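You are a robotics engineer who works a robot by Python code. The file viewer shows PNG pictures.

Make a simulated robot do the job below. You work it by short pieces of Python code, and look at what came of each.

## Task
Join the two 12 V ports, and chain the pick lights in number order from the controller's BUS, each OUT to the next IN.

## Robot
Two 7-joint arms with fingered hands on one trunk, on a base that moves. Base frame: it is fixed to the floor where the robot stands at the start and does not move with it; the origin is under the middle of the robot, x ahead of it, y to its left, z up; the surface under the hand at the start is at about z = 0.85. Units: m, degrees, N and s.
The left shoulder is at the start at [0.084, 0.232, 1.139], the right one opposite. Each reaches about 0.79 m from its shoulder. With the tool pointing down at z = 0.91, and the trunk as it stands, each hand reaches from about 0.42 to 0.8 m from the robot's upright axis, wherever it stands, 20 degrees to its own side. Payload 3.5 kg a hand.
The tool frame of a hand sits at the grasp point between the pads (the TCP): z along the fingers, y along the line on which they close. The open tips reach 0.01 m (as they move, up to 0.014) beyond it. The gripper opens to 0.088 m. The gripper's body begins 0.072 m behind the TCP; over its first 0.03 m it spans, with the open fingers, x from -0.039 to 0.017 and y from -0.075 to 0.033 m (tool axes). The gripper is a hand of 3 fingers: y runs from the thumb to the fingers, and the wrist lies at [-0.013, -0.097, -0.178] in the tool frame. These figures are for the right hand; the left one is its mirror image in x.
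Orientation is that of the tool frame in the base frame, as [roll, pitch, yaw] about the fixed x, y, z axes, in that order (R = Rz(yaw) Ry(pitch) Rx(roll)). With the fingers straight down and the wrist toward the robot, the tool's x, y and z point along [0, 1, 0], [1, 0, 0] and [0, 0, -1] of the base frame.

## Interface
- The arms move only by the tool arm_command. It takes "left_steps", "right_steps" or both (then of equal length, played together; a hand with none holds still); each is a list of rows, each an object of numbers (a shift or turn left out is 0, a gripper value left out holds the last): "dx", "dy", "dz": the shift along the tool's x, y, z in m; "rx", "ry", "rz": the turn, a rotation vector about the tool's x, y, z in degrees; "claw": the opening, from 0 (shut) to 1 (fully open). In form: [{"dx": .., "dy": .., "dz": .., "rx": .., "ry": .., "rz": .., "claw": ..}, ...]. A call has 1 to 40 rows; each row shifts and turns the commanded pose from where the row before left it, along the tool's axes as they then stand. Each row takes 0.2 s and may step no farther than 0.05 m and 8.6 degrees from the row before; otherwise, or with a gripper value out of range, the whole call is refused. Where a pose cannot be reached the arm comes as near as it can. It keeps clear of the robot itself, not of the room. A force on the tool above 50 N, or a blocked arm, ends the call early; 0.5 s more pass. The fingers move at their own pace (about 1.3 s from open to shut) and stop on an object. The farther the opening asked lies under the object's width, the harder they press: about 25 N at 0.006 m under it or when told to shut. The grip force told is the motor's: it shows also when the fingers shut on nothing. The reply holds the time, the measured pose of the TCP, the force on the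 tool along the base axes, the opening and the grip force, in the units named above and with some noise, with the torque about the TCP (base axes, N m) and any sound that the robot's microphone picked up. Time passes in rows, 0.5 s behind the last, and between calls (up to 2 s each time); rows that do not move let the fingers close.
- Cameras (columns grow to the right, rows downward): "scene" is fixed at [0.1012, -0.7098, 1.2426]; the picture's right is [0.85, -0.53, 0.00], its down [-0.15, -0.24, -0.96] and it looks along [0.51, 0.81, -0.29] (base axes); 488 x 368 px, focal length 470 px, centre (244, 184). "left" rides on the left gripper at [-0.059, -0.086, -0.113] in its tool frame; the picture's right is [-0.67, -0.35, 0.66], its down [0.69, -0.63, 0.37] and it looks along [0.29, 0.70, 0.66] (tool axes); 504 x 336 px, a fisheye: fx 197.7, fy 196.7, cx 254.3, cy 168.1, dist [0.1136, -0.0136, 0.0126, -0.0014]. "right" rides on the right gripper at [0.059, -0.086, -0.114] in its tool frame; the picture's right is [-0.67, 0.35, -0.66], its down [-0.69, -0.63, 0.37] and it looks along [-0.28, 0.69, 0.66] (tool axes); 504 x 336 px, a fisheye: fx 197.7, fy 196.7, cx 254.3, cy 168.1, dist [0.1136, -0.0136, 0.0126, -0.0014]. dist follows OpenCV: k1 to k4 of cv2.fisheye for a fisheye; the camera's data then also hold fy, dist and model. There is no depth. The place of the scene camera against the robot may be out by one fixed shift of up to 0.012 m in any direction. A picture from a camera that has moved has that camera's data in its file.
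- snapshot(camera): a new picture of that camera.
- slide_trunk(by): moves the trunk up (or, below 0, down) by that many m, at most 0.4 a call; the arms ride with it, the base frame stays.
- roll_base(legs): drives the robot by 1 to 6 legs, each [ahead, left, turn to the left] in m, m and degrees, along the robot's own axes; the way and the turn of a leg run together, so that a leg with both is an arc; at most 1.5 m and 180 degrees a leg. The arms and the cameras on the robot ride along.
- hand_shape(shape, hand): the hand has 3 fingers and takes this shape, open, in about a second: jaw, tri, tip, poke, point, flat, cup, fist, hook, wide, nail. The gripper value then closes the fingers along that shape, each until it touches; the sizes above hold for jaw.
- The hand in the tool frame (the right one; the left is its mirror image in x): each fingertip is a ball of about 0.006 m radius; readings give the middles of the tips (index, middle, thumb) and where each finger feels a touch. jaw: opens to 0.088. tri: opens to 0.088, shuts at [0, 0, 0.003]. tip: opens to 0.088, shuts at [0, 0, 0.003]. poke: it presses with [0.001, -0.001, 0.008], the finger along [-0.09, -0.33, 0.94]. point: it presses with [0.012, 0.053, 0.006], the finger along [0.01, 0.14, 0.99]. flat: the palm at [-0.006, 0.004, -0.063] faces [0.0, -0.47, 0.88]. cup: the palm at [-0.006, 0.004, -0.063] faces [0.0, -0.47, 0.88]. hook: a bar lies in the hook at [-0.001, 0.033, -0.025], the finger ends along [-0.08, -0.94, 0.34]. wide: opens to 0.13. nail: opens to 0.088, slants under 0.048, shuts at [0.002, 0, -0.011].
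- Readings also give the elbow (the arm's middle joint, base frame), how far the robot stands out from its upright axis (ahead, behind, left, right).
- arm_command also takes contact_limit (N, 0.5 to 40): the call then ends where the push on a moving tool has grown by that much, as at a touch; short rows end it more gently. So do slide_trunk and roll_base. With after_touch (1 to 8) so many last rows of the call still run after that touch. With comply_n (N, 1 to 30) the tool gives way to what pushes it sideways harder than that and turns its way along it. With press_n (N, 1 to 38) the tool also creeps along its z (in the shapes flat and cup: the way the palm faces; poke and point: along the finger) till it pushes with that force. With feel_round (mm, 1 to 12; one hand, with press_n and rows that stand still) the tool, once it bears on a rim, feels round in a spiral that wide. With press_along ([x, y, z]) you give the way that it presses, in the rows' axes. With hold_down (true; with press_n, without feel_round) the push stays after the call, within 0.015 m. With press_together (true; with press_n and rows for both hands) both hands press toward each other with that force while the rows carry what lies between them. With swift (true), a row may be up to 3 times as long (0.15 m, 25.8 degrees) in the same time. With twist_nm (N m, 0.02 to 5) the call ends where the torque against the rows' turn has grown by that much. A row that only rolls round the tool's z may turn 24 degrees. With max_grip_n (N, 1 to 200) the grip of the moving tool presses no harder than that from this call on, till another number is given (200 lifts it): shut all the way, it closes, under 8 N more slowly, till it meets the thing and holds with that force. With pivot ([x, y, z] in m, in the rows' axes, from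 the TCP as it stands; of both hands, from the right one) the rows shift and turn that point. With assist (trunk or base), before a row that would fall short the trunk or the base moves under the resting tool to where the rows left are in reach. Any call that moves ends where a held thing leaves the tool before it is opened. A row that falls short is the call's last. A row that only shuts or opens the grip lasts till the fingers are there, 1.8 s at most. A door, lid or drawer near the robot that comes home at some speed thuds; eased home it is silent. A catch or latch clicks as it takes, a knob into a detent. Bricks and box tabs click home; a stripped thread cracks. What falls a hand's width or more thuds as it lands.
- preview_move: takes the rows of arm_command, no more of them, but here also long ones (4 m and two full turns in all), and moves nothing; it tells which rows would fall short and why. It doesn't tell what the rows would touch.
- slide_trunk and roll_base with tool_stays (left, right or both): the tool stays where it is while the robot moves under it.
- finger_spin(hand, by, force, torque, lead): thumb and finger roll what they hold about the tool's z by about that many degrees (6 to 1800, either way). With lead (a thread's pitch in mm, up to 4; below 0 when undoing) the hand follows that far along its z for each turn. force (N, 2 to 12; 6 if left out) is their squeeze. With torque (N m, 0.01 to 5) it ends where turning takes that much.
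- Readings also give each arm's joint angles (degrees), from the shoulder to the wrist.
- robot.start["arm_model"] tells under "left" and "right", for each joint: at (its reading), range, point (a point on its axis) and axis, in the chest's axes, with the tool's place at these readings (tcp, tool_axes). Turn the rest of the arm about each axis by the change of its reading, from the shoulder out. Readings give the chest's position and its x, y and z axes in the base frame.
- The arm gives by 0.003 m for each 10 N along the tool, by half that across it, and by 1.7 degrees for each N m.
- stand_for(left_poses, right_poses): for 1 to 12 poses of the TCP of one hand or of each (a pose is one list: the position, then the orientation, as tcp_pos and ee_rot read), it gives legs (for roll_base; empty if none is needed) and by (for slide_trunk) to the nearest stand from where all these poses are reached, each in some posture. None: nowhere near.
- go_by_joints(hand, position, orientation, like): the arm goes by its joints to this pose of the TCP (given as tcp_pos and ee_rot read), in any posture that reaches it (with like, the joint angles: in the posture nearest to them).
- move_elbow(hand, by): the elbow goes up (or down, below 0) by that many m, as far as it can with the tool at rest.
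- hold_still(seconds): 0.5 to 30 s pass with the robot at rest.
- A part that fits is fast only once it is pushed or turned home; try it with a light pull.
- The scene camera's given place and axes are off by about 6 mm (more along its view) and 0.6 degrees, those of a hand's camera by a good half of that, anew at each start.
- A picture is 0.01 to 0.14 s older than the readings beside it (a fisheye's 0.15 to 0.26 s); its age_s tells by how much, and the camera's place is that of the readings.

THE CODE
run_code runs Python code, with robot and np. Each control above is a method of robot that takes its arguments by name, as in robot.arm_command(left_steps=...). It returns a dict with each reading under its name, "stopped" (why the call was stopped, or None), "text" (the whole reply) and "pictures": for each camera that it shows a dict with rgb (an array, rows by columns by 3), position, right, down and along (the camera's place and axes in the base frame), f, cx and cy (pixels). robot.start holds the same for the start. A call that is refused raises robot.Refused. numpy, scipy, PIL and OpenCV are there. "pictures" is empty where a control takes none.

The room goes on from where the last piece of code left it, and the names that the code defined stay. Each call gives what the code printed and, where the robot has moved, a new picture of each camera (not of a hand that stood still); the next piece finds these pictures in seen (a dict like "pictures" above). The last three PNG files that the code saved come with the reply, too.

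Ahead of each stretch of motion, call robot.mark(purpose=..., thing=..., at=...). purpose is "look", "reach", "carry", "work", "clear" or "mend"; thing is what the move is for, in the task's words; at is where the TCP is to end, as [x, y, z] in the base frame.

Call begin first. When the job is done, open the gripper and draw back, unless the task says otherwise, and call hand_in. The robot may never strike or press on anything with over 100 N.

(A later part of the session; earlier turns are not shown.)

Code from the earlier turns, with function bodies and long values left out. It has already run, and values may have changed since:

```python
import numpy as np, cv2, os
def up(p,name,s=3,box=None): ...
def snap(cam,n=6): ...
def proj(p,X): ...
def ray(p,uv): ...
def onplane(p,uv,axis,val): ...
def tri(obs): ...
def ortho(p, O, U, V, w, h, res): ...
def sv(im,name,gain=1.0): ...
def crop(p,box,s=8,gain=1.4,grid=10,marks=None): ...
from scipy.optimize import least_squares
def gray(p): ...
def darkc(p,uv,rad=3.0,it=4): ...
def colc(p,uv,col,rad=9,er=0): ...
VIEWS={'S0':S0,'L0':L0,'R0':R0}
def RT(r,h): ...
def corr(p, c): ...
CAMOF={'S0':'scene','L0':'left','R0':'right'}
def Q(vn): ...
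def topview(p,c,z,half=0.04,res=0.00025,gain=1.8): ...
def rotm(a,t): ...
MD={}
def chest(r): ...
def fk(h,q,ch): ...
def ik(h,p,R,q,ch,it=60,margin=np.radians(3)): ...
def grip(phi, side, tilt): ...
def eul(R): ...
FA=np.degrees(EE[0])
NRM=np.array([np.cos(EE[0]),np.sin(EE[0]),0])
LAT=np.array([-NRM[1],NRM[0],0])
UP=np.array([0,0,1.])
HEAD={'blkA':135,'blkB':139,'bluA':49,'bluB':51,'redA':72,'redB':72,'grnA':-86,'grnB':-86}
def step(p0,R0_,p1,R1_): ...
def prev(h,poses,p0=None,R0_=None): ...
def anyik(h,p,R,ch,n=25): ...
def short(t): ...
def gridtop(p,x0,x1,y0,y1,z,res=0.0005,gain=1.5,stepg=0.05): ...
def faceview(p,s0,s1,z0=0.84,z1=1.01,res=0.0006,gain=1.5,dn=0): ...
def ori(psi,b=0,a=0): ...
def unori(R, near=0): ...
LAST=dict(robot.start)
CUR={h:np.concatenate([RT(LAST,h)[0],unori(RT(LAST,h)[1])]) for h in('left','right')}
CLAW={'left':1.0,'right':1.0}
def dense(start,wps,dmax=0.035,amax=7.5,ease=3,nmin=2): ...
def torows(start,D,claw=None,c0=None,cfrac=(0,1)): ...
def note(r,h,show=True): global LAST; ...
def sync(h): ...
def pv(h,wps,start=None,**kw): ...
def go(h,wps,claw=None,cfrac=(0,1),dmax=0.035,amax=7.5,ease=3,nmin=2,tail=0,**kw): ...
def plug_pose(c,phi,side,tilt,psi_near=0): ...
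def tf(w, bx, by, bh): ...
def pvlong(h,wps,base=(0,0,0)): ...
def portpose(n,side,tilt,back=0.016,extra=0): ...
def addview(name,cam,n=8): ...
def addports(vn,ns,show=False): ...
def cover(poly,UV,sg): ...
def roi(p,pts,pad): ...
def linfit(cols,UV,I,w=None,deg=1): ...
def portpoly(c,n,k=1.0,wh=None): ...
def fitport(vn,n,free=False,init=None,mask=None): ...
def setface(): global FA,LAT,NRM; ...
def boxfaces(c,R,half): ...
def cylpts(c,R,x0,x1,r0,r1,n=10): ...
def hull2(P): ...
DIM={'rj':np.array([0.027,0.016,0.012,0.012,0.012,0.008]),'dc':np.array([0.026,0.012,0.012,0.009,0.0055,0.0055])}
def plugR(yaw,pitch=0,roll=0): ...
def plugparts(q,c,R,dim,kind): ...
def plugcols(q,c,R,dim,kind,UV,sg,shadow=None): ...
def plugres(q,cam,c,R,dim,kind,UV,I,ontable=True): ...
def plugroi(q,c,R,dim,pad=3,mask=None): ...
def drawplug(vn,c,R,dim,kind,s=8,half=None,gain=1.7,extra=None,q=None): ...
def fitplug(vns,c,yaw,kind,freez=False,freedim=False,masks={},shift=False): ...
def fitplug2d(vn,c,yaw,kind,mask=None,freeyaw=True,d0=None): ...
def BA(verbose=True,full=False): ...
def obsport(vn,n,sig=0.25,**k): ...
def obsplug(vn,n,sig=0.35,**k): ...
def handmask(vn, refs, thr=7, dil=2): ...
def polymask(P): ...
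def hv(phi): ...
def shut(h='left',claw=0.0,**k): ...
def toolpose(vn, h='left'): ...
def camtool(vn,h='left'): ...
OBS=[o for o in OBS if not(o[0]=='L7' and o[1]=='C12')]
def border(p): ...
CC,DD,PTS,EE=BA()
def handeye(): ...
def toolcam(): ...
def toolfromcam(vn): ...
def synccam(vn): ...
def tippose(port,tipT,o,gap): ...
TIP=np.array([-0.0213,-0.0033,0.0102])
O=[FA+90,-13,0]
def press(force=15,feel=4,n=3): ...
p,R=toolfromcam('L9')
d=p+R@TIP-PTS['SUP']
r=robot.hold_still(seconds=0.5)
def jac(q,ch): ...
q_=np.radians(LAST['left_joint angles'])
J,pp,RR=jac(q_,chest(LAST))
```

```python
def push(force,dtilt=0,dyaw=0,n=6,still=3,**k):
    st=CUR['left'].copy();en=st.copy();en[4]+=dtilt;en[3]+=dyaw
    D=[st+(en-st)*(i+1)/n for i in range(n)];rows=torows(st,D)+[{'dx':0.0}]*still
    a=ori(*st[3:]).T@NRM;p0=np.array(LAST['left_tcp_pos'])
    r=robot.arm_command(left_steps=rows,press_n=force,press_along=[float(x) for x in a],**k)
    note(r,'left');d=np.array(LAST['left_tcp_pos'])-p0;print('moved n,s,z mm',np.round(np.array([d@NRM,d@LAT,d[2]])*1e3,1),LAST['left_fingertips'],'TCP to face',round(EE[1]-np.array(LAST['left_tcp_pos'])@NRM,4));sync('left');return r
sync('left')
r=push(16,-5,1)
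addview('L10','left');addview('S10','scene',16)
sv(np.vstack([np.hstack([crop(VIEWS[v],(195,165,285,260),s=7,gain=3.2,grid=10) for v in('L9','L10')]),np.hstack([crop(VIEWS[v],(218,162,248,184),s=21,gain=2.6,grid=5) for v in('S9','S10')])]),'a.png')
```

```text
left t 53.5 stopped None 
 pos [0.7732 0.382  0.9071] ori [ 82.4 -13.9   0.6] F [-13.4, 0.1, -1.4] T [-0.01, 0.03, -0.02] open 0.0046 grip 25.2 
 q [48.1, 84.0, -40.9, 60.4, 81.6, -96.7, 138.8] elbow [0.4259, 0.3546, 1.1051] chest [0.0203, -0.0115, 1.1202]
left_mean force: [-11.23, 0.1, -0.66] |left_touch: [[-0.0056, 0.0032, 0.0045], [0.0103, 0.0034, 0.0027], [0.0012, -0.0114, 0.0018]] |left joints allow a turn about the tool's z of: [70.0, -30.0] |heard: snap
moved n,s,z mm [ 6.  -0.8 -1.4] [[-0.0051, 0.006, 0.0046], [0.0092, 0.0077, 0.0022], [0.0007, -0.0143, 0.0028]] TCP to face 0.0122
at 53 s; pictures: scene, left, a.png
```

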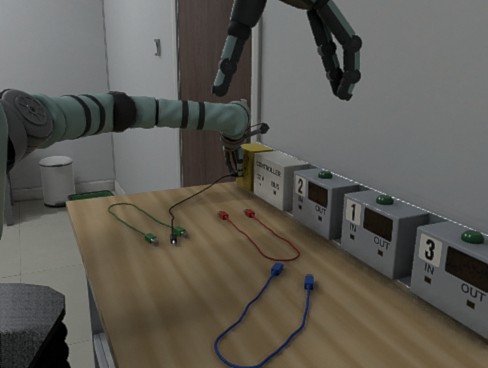

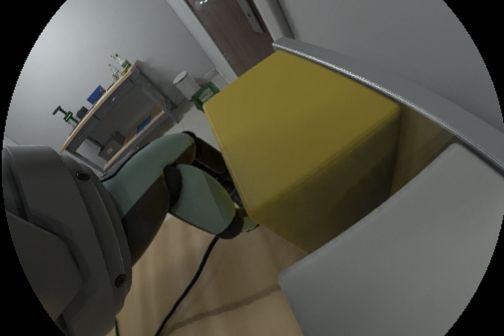

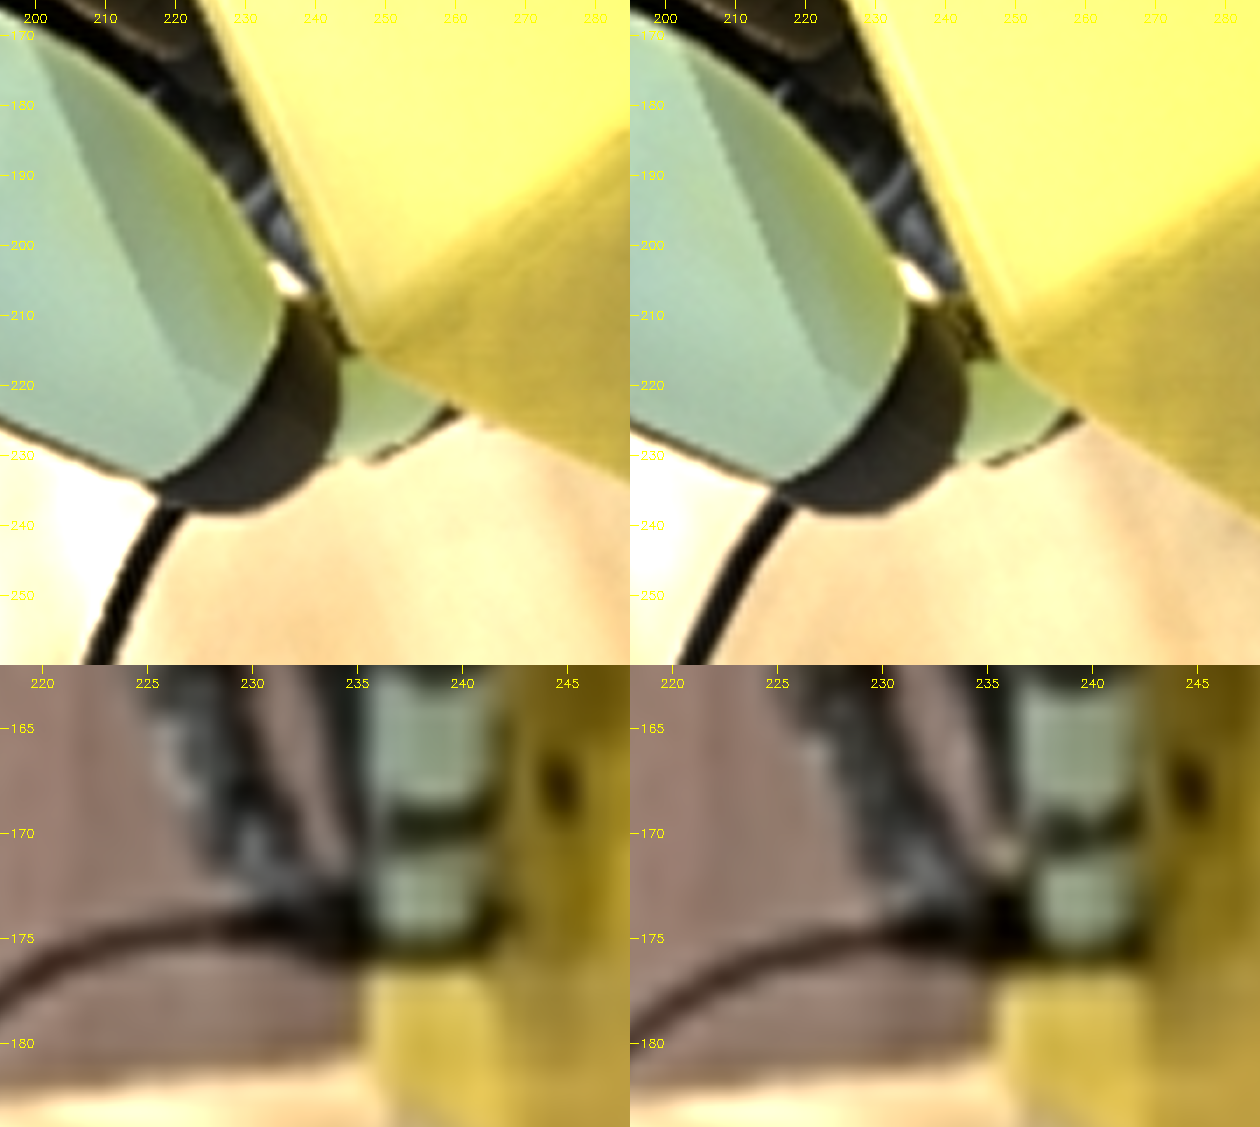

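```python
def nudge(dn=0,ds=0,dz=0,n=1,still=2,**k):
    R=ori(*CUR['left'][3:]);d=R.T@(dn*NRM+ds*LAT+dz*UP)/n
    r=robot.arm_command(left_steps=[dict(dx=float(d[0]),dy=float(d[1]),dz=float(d[2]))]*n+[{'dx':0.0}]*still,**k);note(r,'left',False);sync('left')
    F=np.array(r.get('left_mean force',r['left_wrist_force']));p=CUR['left'][:3]
    print('t',r['time_s'],'stop',r['stopped'],'F n,s,z',np.round([F@NRM,F@LAT,F[2]],1),'now',round(np.array(r['left_wrist_force'])@NRM,1),'TCP to face',round(EE[1]-p@NRM,4),'s',round(p@LAT,4),'z',round(p[2],4),[l for l in r['text'].split('\n') if 'heard' in l]);return F@NRM,r
robot.mark(purpose="work",thing="light pull on the black plug in SUPPLY",at=list(map(float,CUR['left'][:3]-0.004*NRM)))
f,r=nudge(-0.003,n=3)
k=0
while f<1.5 and k<4:
    f,r=nudge(-min(0.002,max(0.0006,(2.2-f)*0.00025)),n=1,still=3);k+=1
```

```text
t 54.5 stop None F n,s,z [-7.2 -1.6 -0.7] now -6.3 TCP to face 0.0127 s 0.4801 z 0.9069 []
t 55.4 stop None F n,s,z [-2.9 -1.1 -0.5] now -2.9 TCP to face 0.014 s 0.4807 z 0.9072 []
t 56.3 stop None F n,s,z [ 0.4 -1.6  0. ] now 0.4 TCP to face 0.0145 s 0.4807 z 0.9069 []
t 57.2 stop None F n,s,z [ 1.8 -1.4 -1. ] now 2.3 TCP to face 0.0148 s 0.4824 z 0.9066 []
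at 57 s; pictures: scene
```

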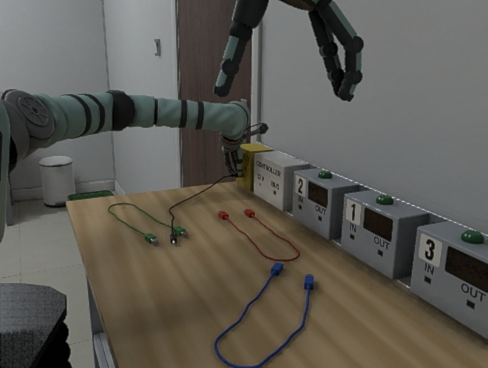

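```python
addview('S11','scene',16)
sv(crop(VIEWS['S11'],(135,195,205,260),s=16,gain=1.7,grid=5),'a.png')
sv(gridtop(Q('S11'),0.36,0.8,0.03,0.48,0.856,res=0.0005),'b.png')
for uv in((176.5,243),(175,237),(173,231)): print(onplane(Q('S11'),uv,2,0.8565).round(4))
```

```text
[0.4623 0.1229 0.8565]
[0.4731 0.1537 0.8565]
[0.4836 0.187  0.8565]
at 57 s; pictures: a.png, b.png
```

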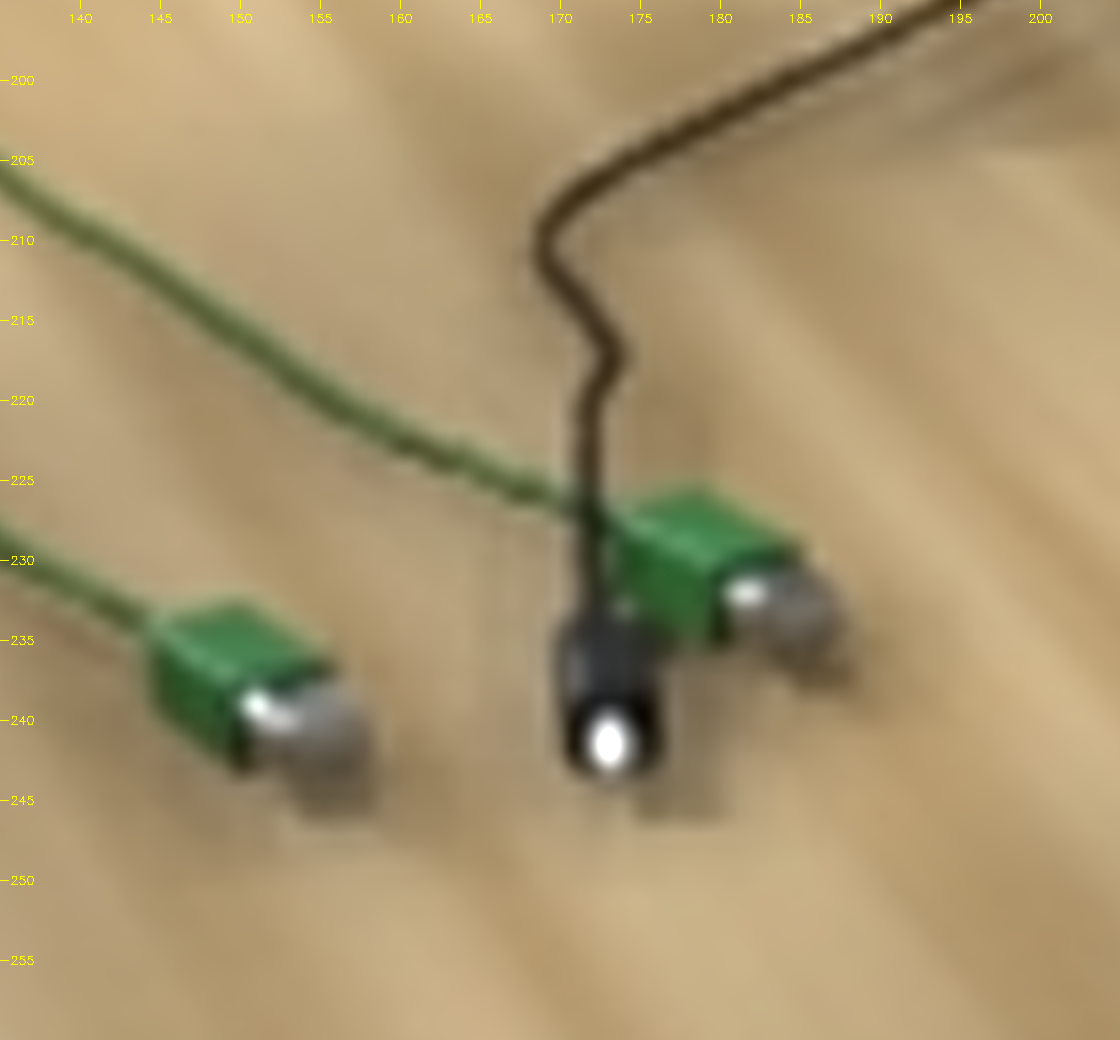

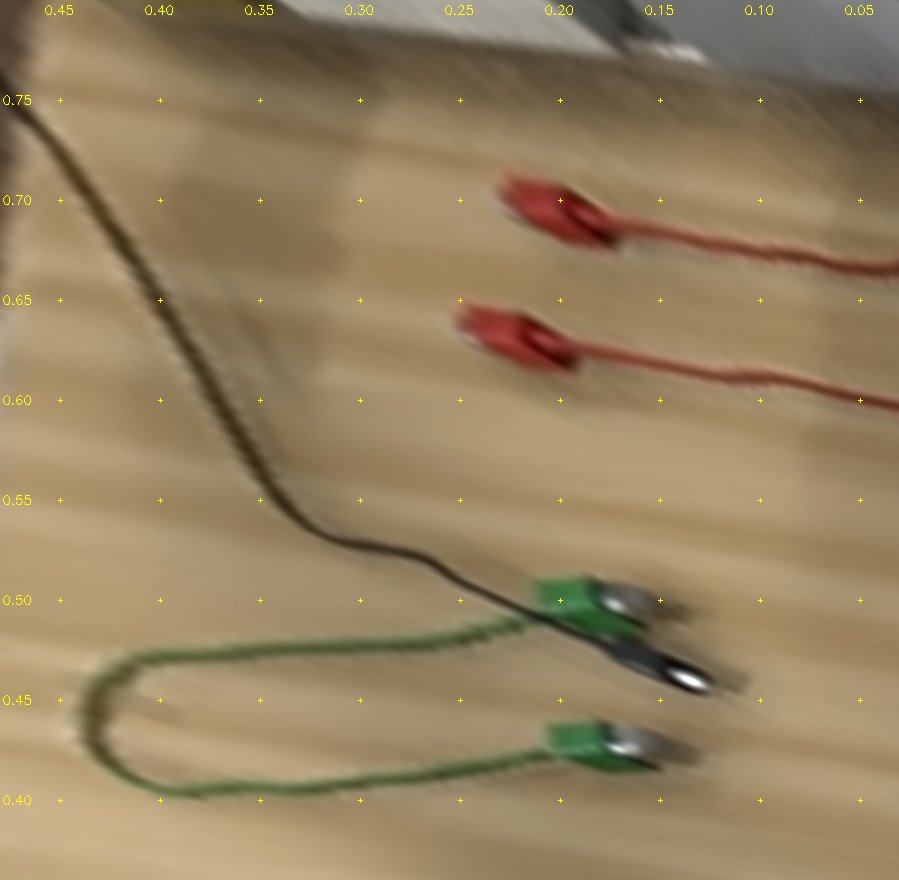

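```python
def release(claw=0.3):
    r=robot.arm_command(left_steps=[{'claw':claw}]);CLAW['left']=claw;note(r,'left',False);print('open',r['left_opening'],r['left_wrist_force'],[l for l in r['text'].split('\n') if 'heard' in l or 'touch' in l]);sync('left')
def off(w,dn=0,ds=0,dz=0,dpsi=0,db=0): return np.array(w,float)+np.concatenate([dn*NRM+ds*LAT+dz*UP,[dpsi,db,0]])
st=CUR['left'].copy()
hA=plug_pose(np.array([0.467,0.150,0.915]),-113,1,13,-20)
W=[off(st,-0.012,0,0.025),off(st,-0.10,-0.04,0.085,-20),hA+[0.02,0.04,0.05,15,0,0],hA]
r=pv('left',W+[hA-[0,0,0.053,0,0,0]])
if r['text'].startswith('every'):
    robot.mark(purpose="clear",thing="black plug in SUPPLY",at=list(map(float,W[0][:3])))
    release(0.3)
    robot.mark(purpose="reach",thing="black 12 V cable, second plug",at=[0.468,0.153,0.862])
    go('left',W,claw=0.26,cfrac=(0.3,0.8),dmax=0.03)
    addview('L12','left');addview('S12','scene',16);print(LAST['left_fingertips'])
    sv(crop(VIEWS['L12'],(220,160,380,290),s=8,gain=2),'a.png');sv(crop(VIEWS['S12'],(205,150,275,200),s=14,gain=2),'b.png')
```

```text
preview 20 rows: every row is in reach
open 0.0274 [-0.4, -0.5, 0.0] []
left t 63.7 stopped None 
 pos [0.4968 0.2022 0.9687] ori [ -3.5 -13.2   0.4] F [-0.1, -0.6, 0.9] T [-0.01, 0.03, -0.02] open 0.0233 grip 0.1 
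 q [121.6, 146.9, -116.4, 143.8, 87.2, -67.0, 75.6] elbow [0.196, 0.46, 1.1376] chest [0.0215, -0.0111, 1.1202]
left hand out of reach, approached as far as the arm can: row 16 (row 16: joint 2, 4 at its end (1 is at the shoulder); short by 0.025 m and 7.0 degrees) |left joints allow a turn about the tool's z of: [110.0, 0.0]
[[-0.0048, 0.0179, 0.0041], [0.0093, 0.0185, 0.004], [-0.0003, -0.0185, 0.0025]]
at 64 s; pictures: scene, left, a.png, b.png
```

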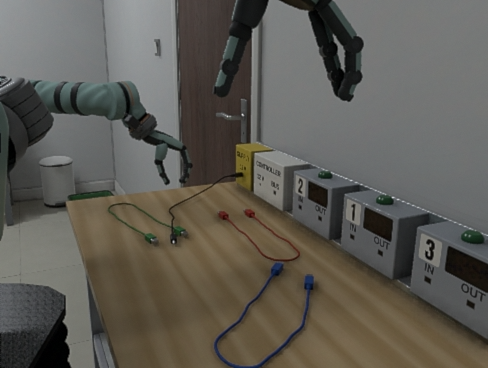

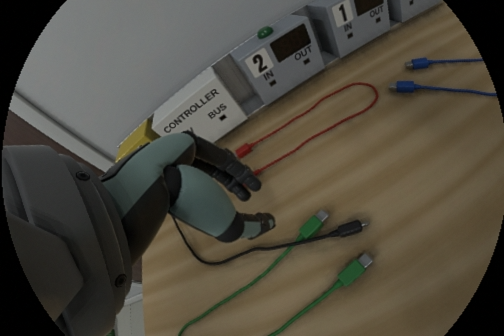

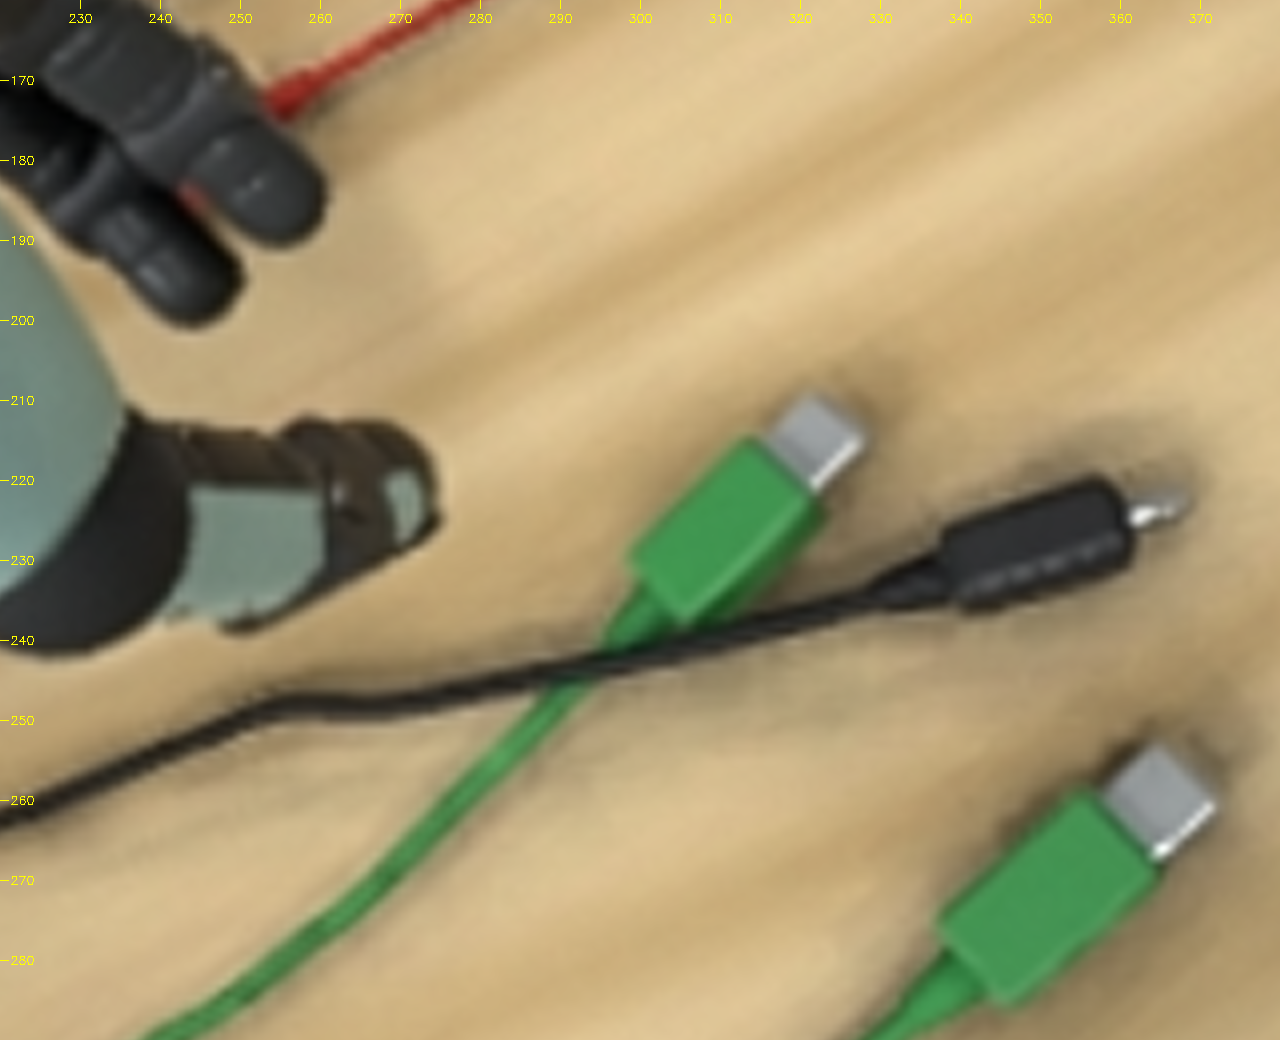

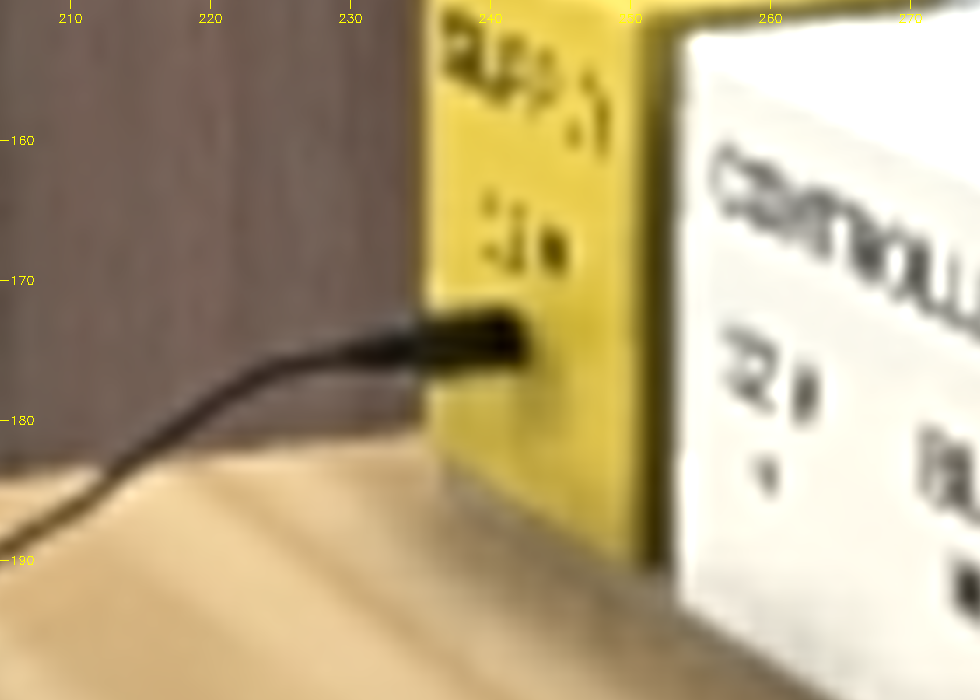

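```python
sync('left')
OBS=[(a,(b+'0' if b in('blkA','blkB','bluA','bluB') else b),c,s) for a,b,c,s in OBS]
for n in('blkA','blkB','bluA','bluB'): PTS[n+'0']=PTS.pop(n)
for n in('BUS','2IN','2OUT','1IN','1OUT'): obsport('L12',n)
CC,DD,PTS,EE=BA();setface()
def fit6(vns,c,ypr,kind,masks={},prior=(30,30,2,30,8,15),ontable=True,iters=3,qs=None):
    c=np.array(c,float);ypr=np.array(ypr,float);dim=DIM[kind];qs=qs or {v:Q(v) for v in vns};x=np.zeros(6);pr_=np.array(prior,float)
    for it in range(iters):
        data={v:plugroi(qs[v],c+x[:3]*1e-3,plugR(*(ypr+x[3:])),dim,mask=masks.get(v)) for v in vns}
        f=lambda x:np.concatenate([plugres(qs[v],CAMOF[v],c+x[:3]*1e-3,plugR(*(ypr+x[3:])),dim,kind,*data[v],ontable=ontable).ravel()/6 for v in vns]+[x/pr_*3])
        s=least_squares(f,x,loss='soft_l1',max_nfev=25);x=s.x
    return c+x[:3]*1e-3,ypr+x[3:]
c0=onplane(Q('L12'),(349.5,227.5),2,0.8565);print(c0)
cA,yA=fit6(['L12','S12'],c0,[-113,0,0],'dc');print(cA.round(4),yA.round(1))
for n in('grnA','grnB'):
    c,y=fit6(['L12','S12'],PTS[n],[HEAD[n],0,0],'rj',prior=(30,30,0.3,30,1,1));print(n,c.round(4),y.round(1),PTS[n].round(4))
sv(np.hstack([drawplug('L12',cA,plugR(*yA),DIM['dc'],'dc',gain=3,half=28,s=11),drawplug('S12',cA,plugR(*yA),DIM['dc'],'dc',gain=2.4,half=14,s=22)]),'a.png')
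sv(gridtop(Q('L12'),0.40,0.54,0.09,0.25,0.8565,res=0.0002,stepg=0.02,gain=2),'b.png')
```

```text
L12 BUS [222.3 117.2] off [-0.08  0.04] rms 3.5
L12 2IN [272.4  82.6] off [-0.24  0.32] rms 1.7
L12 2OUT [306.2  60.9] off [-0.13  0.37] rms 1.6
L12 1IN [349.7  35.1] off [-0.09  0.58] rms 1.7
L12 1OUT [377.7  19.5] off [-0.09  0.65] rms 1.8
cost 29.9 311 {'scene': ([-9.7, -6.6, -7.9], [0.18, 0.75, -0.33]), 'left': ([3.6, 0.5, -4.5], [0.0, 0.51, -0.01]), 'right': ([0.0, -1.5, 1.7], [0.04, -0.26, -0.09])}
face -7.56 [0.7286 0.9016 0.8563] {'SUP': [0.785, 0.3767, 0.9016], 'C12': [0.7704, 0.2671, 0.9017], 'BUS': [0.76, 0.1882, 0.9017], '2IN': [0.7441, 0.0693, 0.9016], '2OUT': [0.7337, -0.0097, 0.9016], '1IN': [0.7192, -0.1187, 0.9016], '1OUT': [0.7087, -0.1977, 0.9016], '3IN': [0.6943, -0.3067, 0.9016], '3OUT': [0.6838, -0.3861, 0.9016]}
[('S0', 'known', [1.4, 0.4])]
[0.4667086  0.14593992 0.8565    ]
[0.4651 0.1465 0.8585] [-1.124e+02  2.400e+00 -1.000e-01]
grnA [0.4948 0.1818 0.8566] [-80.   -0.2  -1.6] [0.4954 0.1816 0.8563]
grnB [0.4261 0.1757 0.8559] [-85.3  -2.2   2.5] [0.4255 0.1755 0.8564]
at 64 s; pictures: a.png, b.png
```

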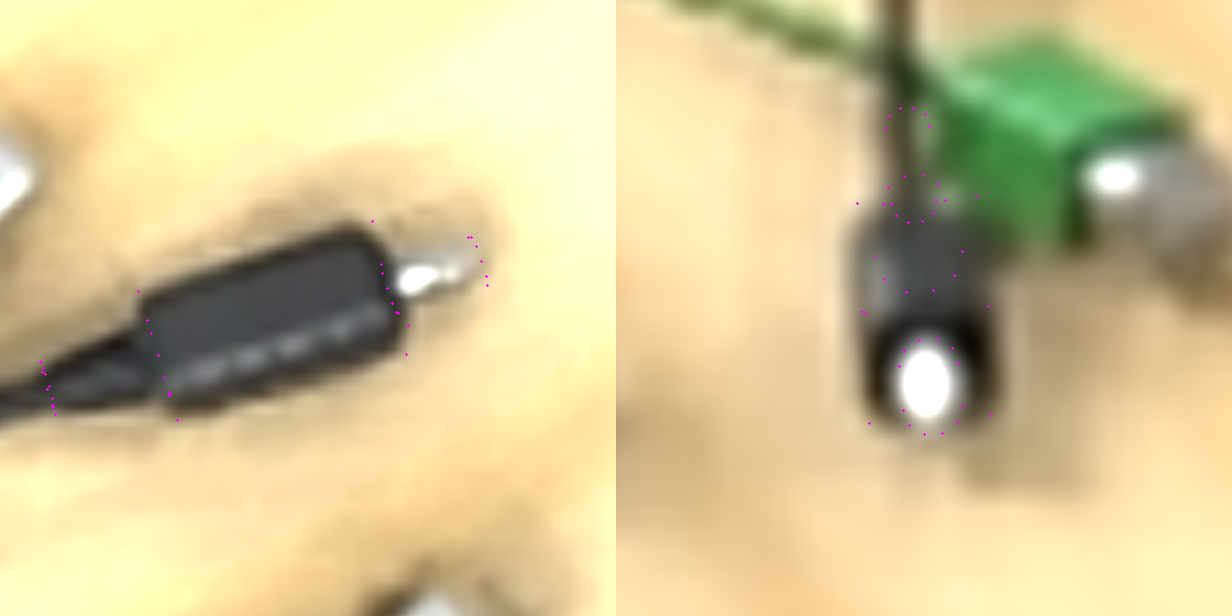

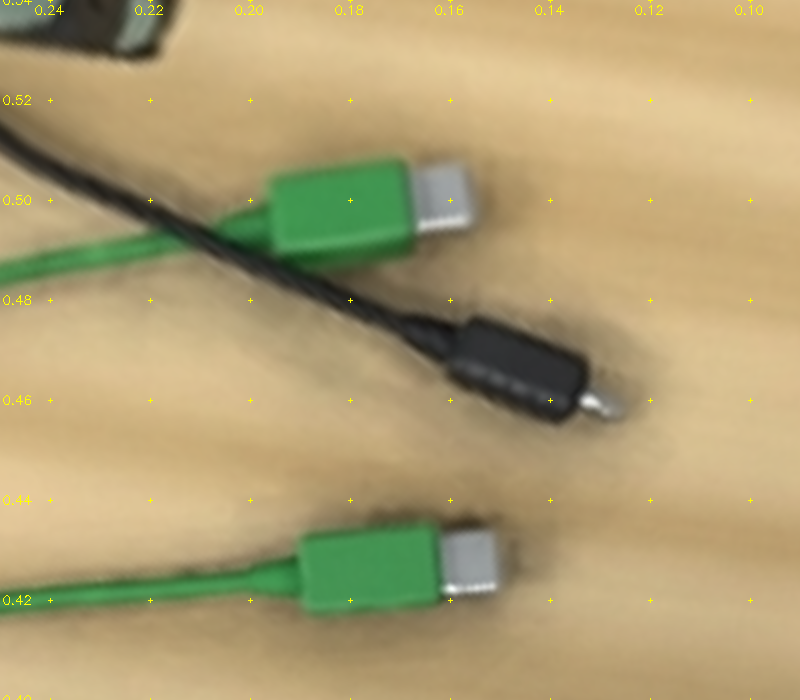

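```python
def wristdist(w,h='left'):
    R=ori(*w[3:]);wr=np.array(w[:3])+R@np.array([0.013,-0.097,-0.178]);ch=chest(LAST);sh=ch[0]+ch[1]@MD[h]['pt'][1];return round(float(np.linalg.norm(wr-sh)),3)
def track(W,start=None,q=None,h='left'):
    st=CUR[h] if start is None else start;q=np.radians(LAST[h+'_joint angles']) if q is None else q;ch=chest(LAST);out=[]
    for d in dense(st,W,ease=1):
        q,e=ik(h,d[:3],ori(*d[3:]),q,ch,margin=np.radians(1));out.append((np.degrees(q).round(0).astype(int).tolist(),round(e,3)))
    return out
c=np.array([0.4655,0.1463,0.8625])-0.0008*hv(-112.4);gA=plug_pose(c,-112.4,1,13,-20)
print(CUR['left'].round(3),wristdist(CUR['left']),wristdist(gA),wristdist(gA+[0,0,0.03,0,0,0]),wristdist(gA+[0,0,0.06,0,0,0]))
W=[gA+[0.022,0.012,0.055,0,0,0],gA+[0.002,0.001,0.022,0,0,0],gA]
pv('left',W);print(track(W))
```

```text
[  0.497   0.202   0.969  -3.5   -13.2     0.4  ] 0.239 0.244 0.232 0.225
preview 7 rows: every row is in reach
[([123, 145, -121, 142, 87, -62, 68], np.float64(0.0)), ([124, 143, -126, 141, 86, -57, 60], np.float64(0.0)), ([126, 140, -134, 140, 79, -51, 58], np.float64(0.0)), ([128, 139, -142, 143, 68, -49, 64], np.float64(0.0)), ([119, 130, -146, 142, 46, -37, 80], np.float64(0.0))]
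at 64 s; pictures: scene
```

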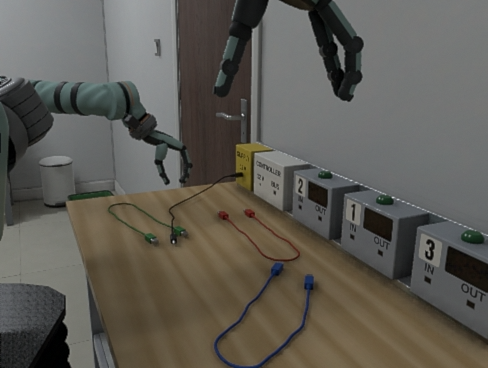

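```python
sync('left')
W=[gA+[0.024,0.012,0.055,0,0,0],gA+[0.003,0.001,0.018,0,0,0]]
r=go('left',W,dmax=0.022,ease=2)
sync('left');print('err',((CUR['left']-W[-1])[:3]*1e3).round(1))
if np.linalg.norm((CUR['left']-W[-1])[:3])<0.004:
    r=go('left',[gA+[0,0,0.010,0,0,0],gA],dmax=0.005,ease=1,contact_limit=2.5)
    sync('left');print('err',((CUR['left']-gA)*[1e3,1e3,1e3,1,1,1]).round(1))
    if np.linalg.norm((CUR['left']-gA)[:3])<0.003: shut()
addview('L13','left');addview('S13','scene')
sv(np.hstack([crop(VIEWS['L13'],(225,165,305,245),s=8,gain=2.6),crop(VIEWS['S13'],(150,215,190,255),s=16,gain=2.2)]),'a.png')
```

```text
left t 65.5 stopped None 
 pos [0.4694 0.1484 0.8794] ori [-22.4 -12.7  -0.1] F [-0.6, 0.6, 0.6] T [0.01, -0.01, 0.0] open 0.0233 grip 0.1 
 q [114.1, 131.6, -137.4, 143.8, 52.9, -38.3, 75.8] elbow [0.2571, 0.452, 1.176] chest [0.0208, -0.0115, 1.1213]
left joints allow a turn about the tool's z of: [10.0, 0.0]
err [ 0.6  0.4 -1.1]
left t 66.9 stopped None 
 pos [0.4642 0.1465 0.8629] ori [-22.5 -13.1   0.2] F [0.8, -0.2, 1.9] T [-0.01, -0.05, -0.02] open 0.0233 grip 0.0 
 q [114.7, 129.7, -142.0, 143.1, 45.2, -36.1, 81.1] elbow [0.2684, 0.4457, 1.1765] chest [0.0217, -0.0108, 1.1199]
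left_touch: [-, [0.0128, 0.0169, 0.0101], -] |left joints allow a turn about the tool's z of: [20.0, 0.0]
err [-1.6 -0.5  0.4 -0.1 -0.1  0.2]
left t 68.4 stopped None 
 pos [0.4662 0.1466 0.863 ] ori [-22.3 -13.3   0.1] F [0.2, -0.4, 0.2] T [-0.03, 0.0, 0.0] open 0.0064 grip 24.6 
 q [114.6, 129.7, -141.8, 143.2, 45.4, -36.1, 81.1] elbow [0.2684, 0.4457, 1.1765] chest [0.022, -0.011, 1.1199]
left_mean force: [0.03, 0.24, 0.22] |left_touch: [[-0.0037, 0.0061, 0.0024], [0.0099, 0.0061, 0.003], [-0.0001, -0.0077, 0.002]] |left joints allow a turn about the tool's z of: [20.0, 0.0]
[[-0.0047, 0.0087, 0.0031], [0.0088, 0.0095, 0.0028], [0.0001, -0.0115, 0.0026]]
at 68 s; pictures: scene, left, a.png
```

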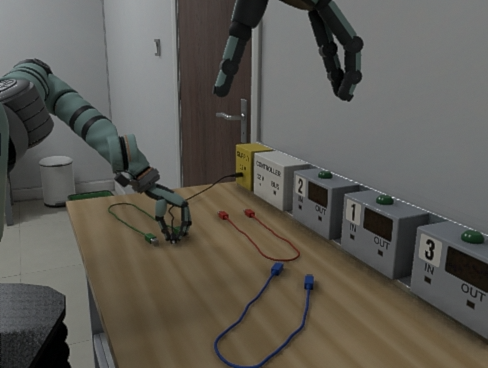

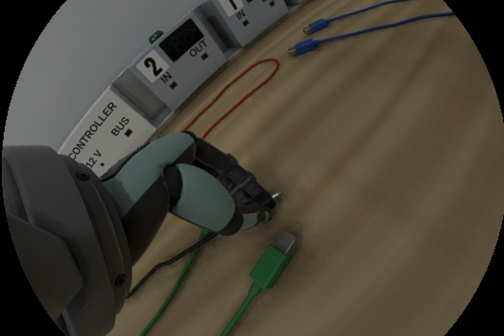

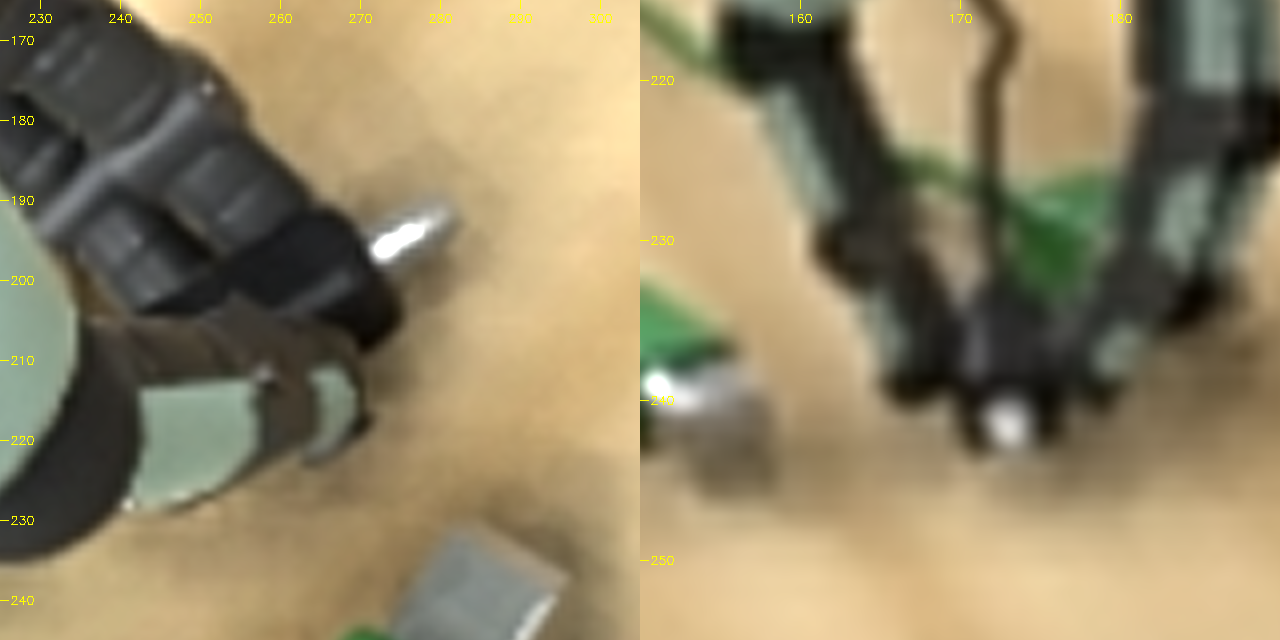

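```python
for n in('C12','BUS','2IN','2OUT'): obsport('L13',n)
CC,DD,PTS,EE=BA();setface();HE=handeye()
sync('left');st=CUR['left'].copy()
TIP=onplane(toolcam(),(281,192.2),1,-0.0012);print(TIP)
O=[FA+90,-13,0];SO=tippose('C12',TIP,O,0.075)+np.array([0,0,0.008,0,0,0])
W=[st+[0.014,0.002,0.025,0,0,0],[0.55,0.21,0.94,15,-13,0],[0.62,0.29,0.935,62,-13,0],SO]
pv('left',W+[tippose('C12',TIP,O,-0.02)])
print([wristdist(w) for w in W])
for t in track(W+[tippose('C12',TIP,O,-0.02)]): print(t)
```

```text
L13 C12 [101.9 164.1] off [ 0.16 -0.01] rms 11.2
L13 BUS [128.  132.4] off [0.29 0.02] rms 3.6
L13 2IN [173.   84.8] off [0.16 0.14] rms 1.6
L13 2OUT [204.2  55.8] off [0.14 0.03] rms 1.5
cost 30.1 325 {'scene': ([-9.7, -6.6, -8.0], [0.18, 0.75, -0.33]), 'left': ([3.6, 0.5, -4.5], [0.01, 0.5, -0.01]), 'right': ([0.0, -1.6, 1.7], [0.04, -0.26, -0.09])}
face -7.56 [0.7286 0.9016 0.8563] {'SUP': [0.7851, 0.3768, 0.9016], 'C12': [0.7704, 0.2671, 0.9017], 'BUS': [0.76, 0.1881, 0.9017], '2IN': [0.7442, 0.0693, 0.9016], '2OUT': [0.7337, -0.0097, 0.9016], '1IN': [0.7192, -0.1187, 0.9016], '1OUT': [0.7088, -0.1978, 0.9016], '3IN': [0.6943, -0.3068, 0.9016], '3OUT': [0.6839, -0.3861, 0.9016]}
[('S0', 'known', [1.3, 0.4])]
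hand-eye [-0.0623 -0.0902 -0.1143] [0.0008 0.0011 0.0006] [0.06 0.08 0.07]
[-0.01933319 -0.0012      0.01144459]
preview 21 rows: every row is in reach
[0.247, 0.266, 0.348, 0.426]
([109, 129, -130, 141, 59, -36, 73], np.float64(0.0))
([109, 131, -124, 140, 67, -41, 74], np.float64(0.0))
([110, 132, -122, 140, 68, -47, 82], np.float64(0.0))
([111, 132, -120, 140, 68, -53, 90], np.float64(0.0))
([111, 132, -119, 139, 68, -58, 99], np.float64(0.0))
([112, 131, -119, 138, 69, -63, 107], np.float64(0.0))
([112, 129, -119, 137, 69, -68, 115], np.float64(0.0))
([112, 128, -119, 135, 70, -72, 122], np.float64(0.0))
([112, 127, -119, 132, 71, -76, 129], np.float64(0.0))
([111, 125, -119, 130, 73, -80, 135], np.float64(0.0))
([111, 123, -119, 127, 76, -84, 142], np.float64(0.0))
([111, 120, -119, 123, 79, -88, 149], np.float64(0.0))
([111, 115, -119, 119, 83, -91, 156], np.float64(0.0))
([110, 110, -119, 115, 88, -95, 163], np.float64(0.0))
([109, 104, -120, 109, 93, -97, 170], np.float64(0.0))
([111, 97, -124, 100, 98, -95, 171], np.float64(0.011))
([108, 91, -124, 91, 99, -91, 168], np.float64(0.0))
([105, 85, -123, 80, 102, -87, 163], np.float64(0.0))
([102, 79, -121, 68, 105, -84, 156], np.float64(0.0))
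at 68 s; pictures: scene
```

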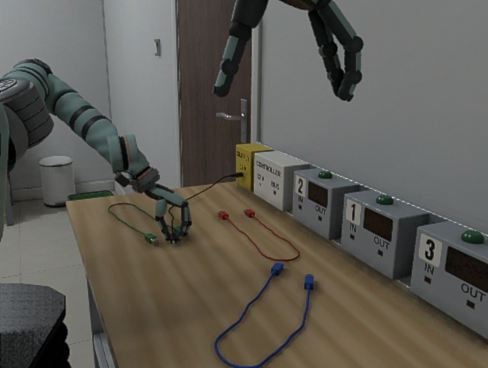

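```python
SO=tippose('C12',TIP,[FA+84,-13,0],0.07)+np.array([0,0,0.008,0,0,0])
W=[st+[0.014,0.002,0.025,0,0,0],[0.55,0.21,0.94,12,-13,0],[0.62,0.29,0.935,55,-13,0],SO]
robot.mark(purpose="carry",thing="black 12 V cable, second plug, to the CONTROLLER's 12 V port",at=list(map(float,tippose('C12',TIP,O,0)[:3])))
go('left',W,dmax=0.025)
addview('L14','left');addview('S14','scene');print(LAST['left_fingertips'])
sv(np.hstack([crop(VIEWS['L14'],(245,150,345,230),s=8,gain=2.2,marks=[proj(Q('L14'),PTS['C12'])]),crop(VIEWS['S14'],(200,160,280,240),s=8,gain=1.8)]),'a.png')
```

```text
left t 72.3 stopped None 
 pos [0.6813 0.2815 0.9163] ori [ 75.9 -12.8  -0.3] F [-0.2, 0.0, 0.4] T [-0.01, -0.01, 0.03] open 0.0059 grip 25.6 
 q [104.1, 99.7, -115.7, 101.2, 93.1, -93.6, 166.6] elbow [0.4025, 0.3655, 1.2098] chest [0.0233, -0.013, 1.1191]
left_touch: [[-0.0043, 0.0061, 0.0029], [0.0089, 0.006, 0.0028], [0.0008, -0.0081, 0.0022]] |left joints allow a turn about the tool's z of: [90.0, -10.0]
[[-0.0047, 0.0087, 0.0031], [0.0088, 0.0095, 0.0028], [0.0001, -0.0115, 0.0026]]
at 72 s; pictures: scene, left, a.png
```

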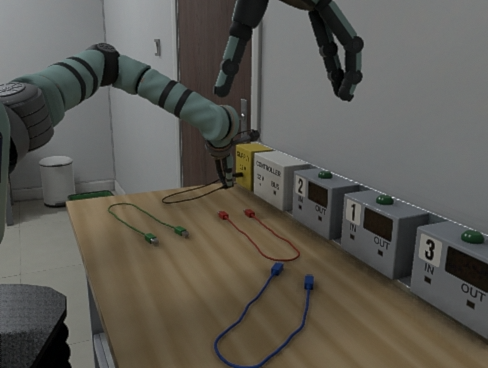

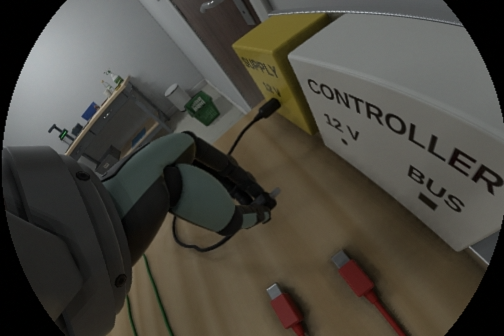

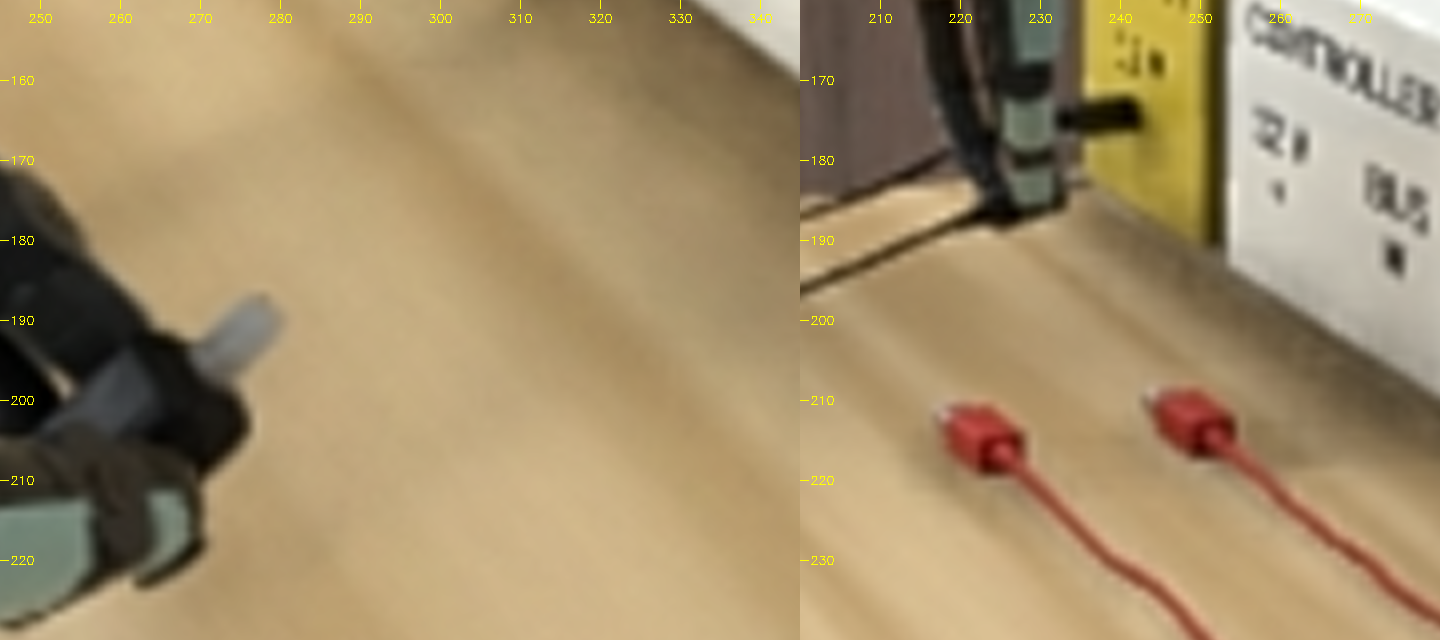

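```python
obsport('L14','C12');obsport('L14','BUS')
CC,DD,PTS,EE=BA(False);setface();tq=toolcam()
p,R=toolfromcam('L14');print(p.round(4),unori(R,80).round(1),np.round(DD['L14'][:3]*1e3,1))
for nm,uv in(('end',(278.2,188.7)),('base',(271.6,195.9))):
    X=onplane(tq,uv,1,-0.0012);print(nm,X.round(4),'scene px',proj(Q('S14'),p+R@X).round(1))
e=onplane(tq,(278.2,188.7),1,-0.0012)
def inhand(tipT,pitch,yaw,side=1,tilt=13,kind='dc'):
    # plug axes in the tool frame: level plug, then pitch (up positive) and yaw
    R0_=ori(90*side,-side*tilt,0).T@plugR(yaw,-pitch,0);d=DIM[kind];return tipT-(d[0]/2+d[3])*R0_[:,0],R0_
ims=[];ims2=[]
for pt in(4,9,14):
    c,Rp=inhand(e,pt,0);ims.append(drawplug('L14',p+R@c,R@Rp,DIM['dc'],'dc',gain=3.2,half=22,s=11));ims2.append(drawplug('S14',p+R@c,R@Rp,DIM['dc'],'dc',gain=2,half=11,s=22))
sv(np.vstack([np.hstack(ims),np.hstack(ims2)]),'a.png')
```

```text
L14 C12 [344.  141.3] off [-1.74 -1.61] rms 2.0
L14 BUS [427.1 201.1] off [-1.69 -1.95] rms 5.4
[0.6805 0.2812 0.9166] [ 76.1 -12.9  -0.3] [ 0.4  0.6 -0.1]
end [-0.021  -0.0012  0.0054] scene px [236.1 181.7]
base [-0.0127 -0.0012  0.0065] scene px [233.2 183. ]
at 72 s; pictures: a.png
```

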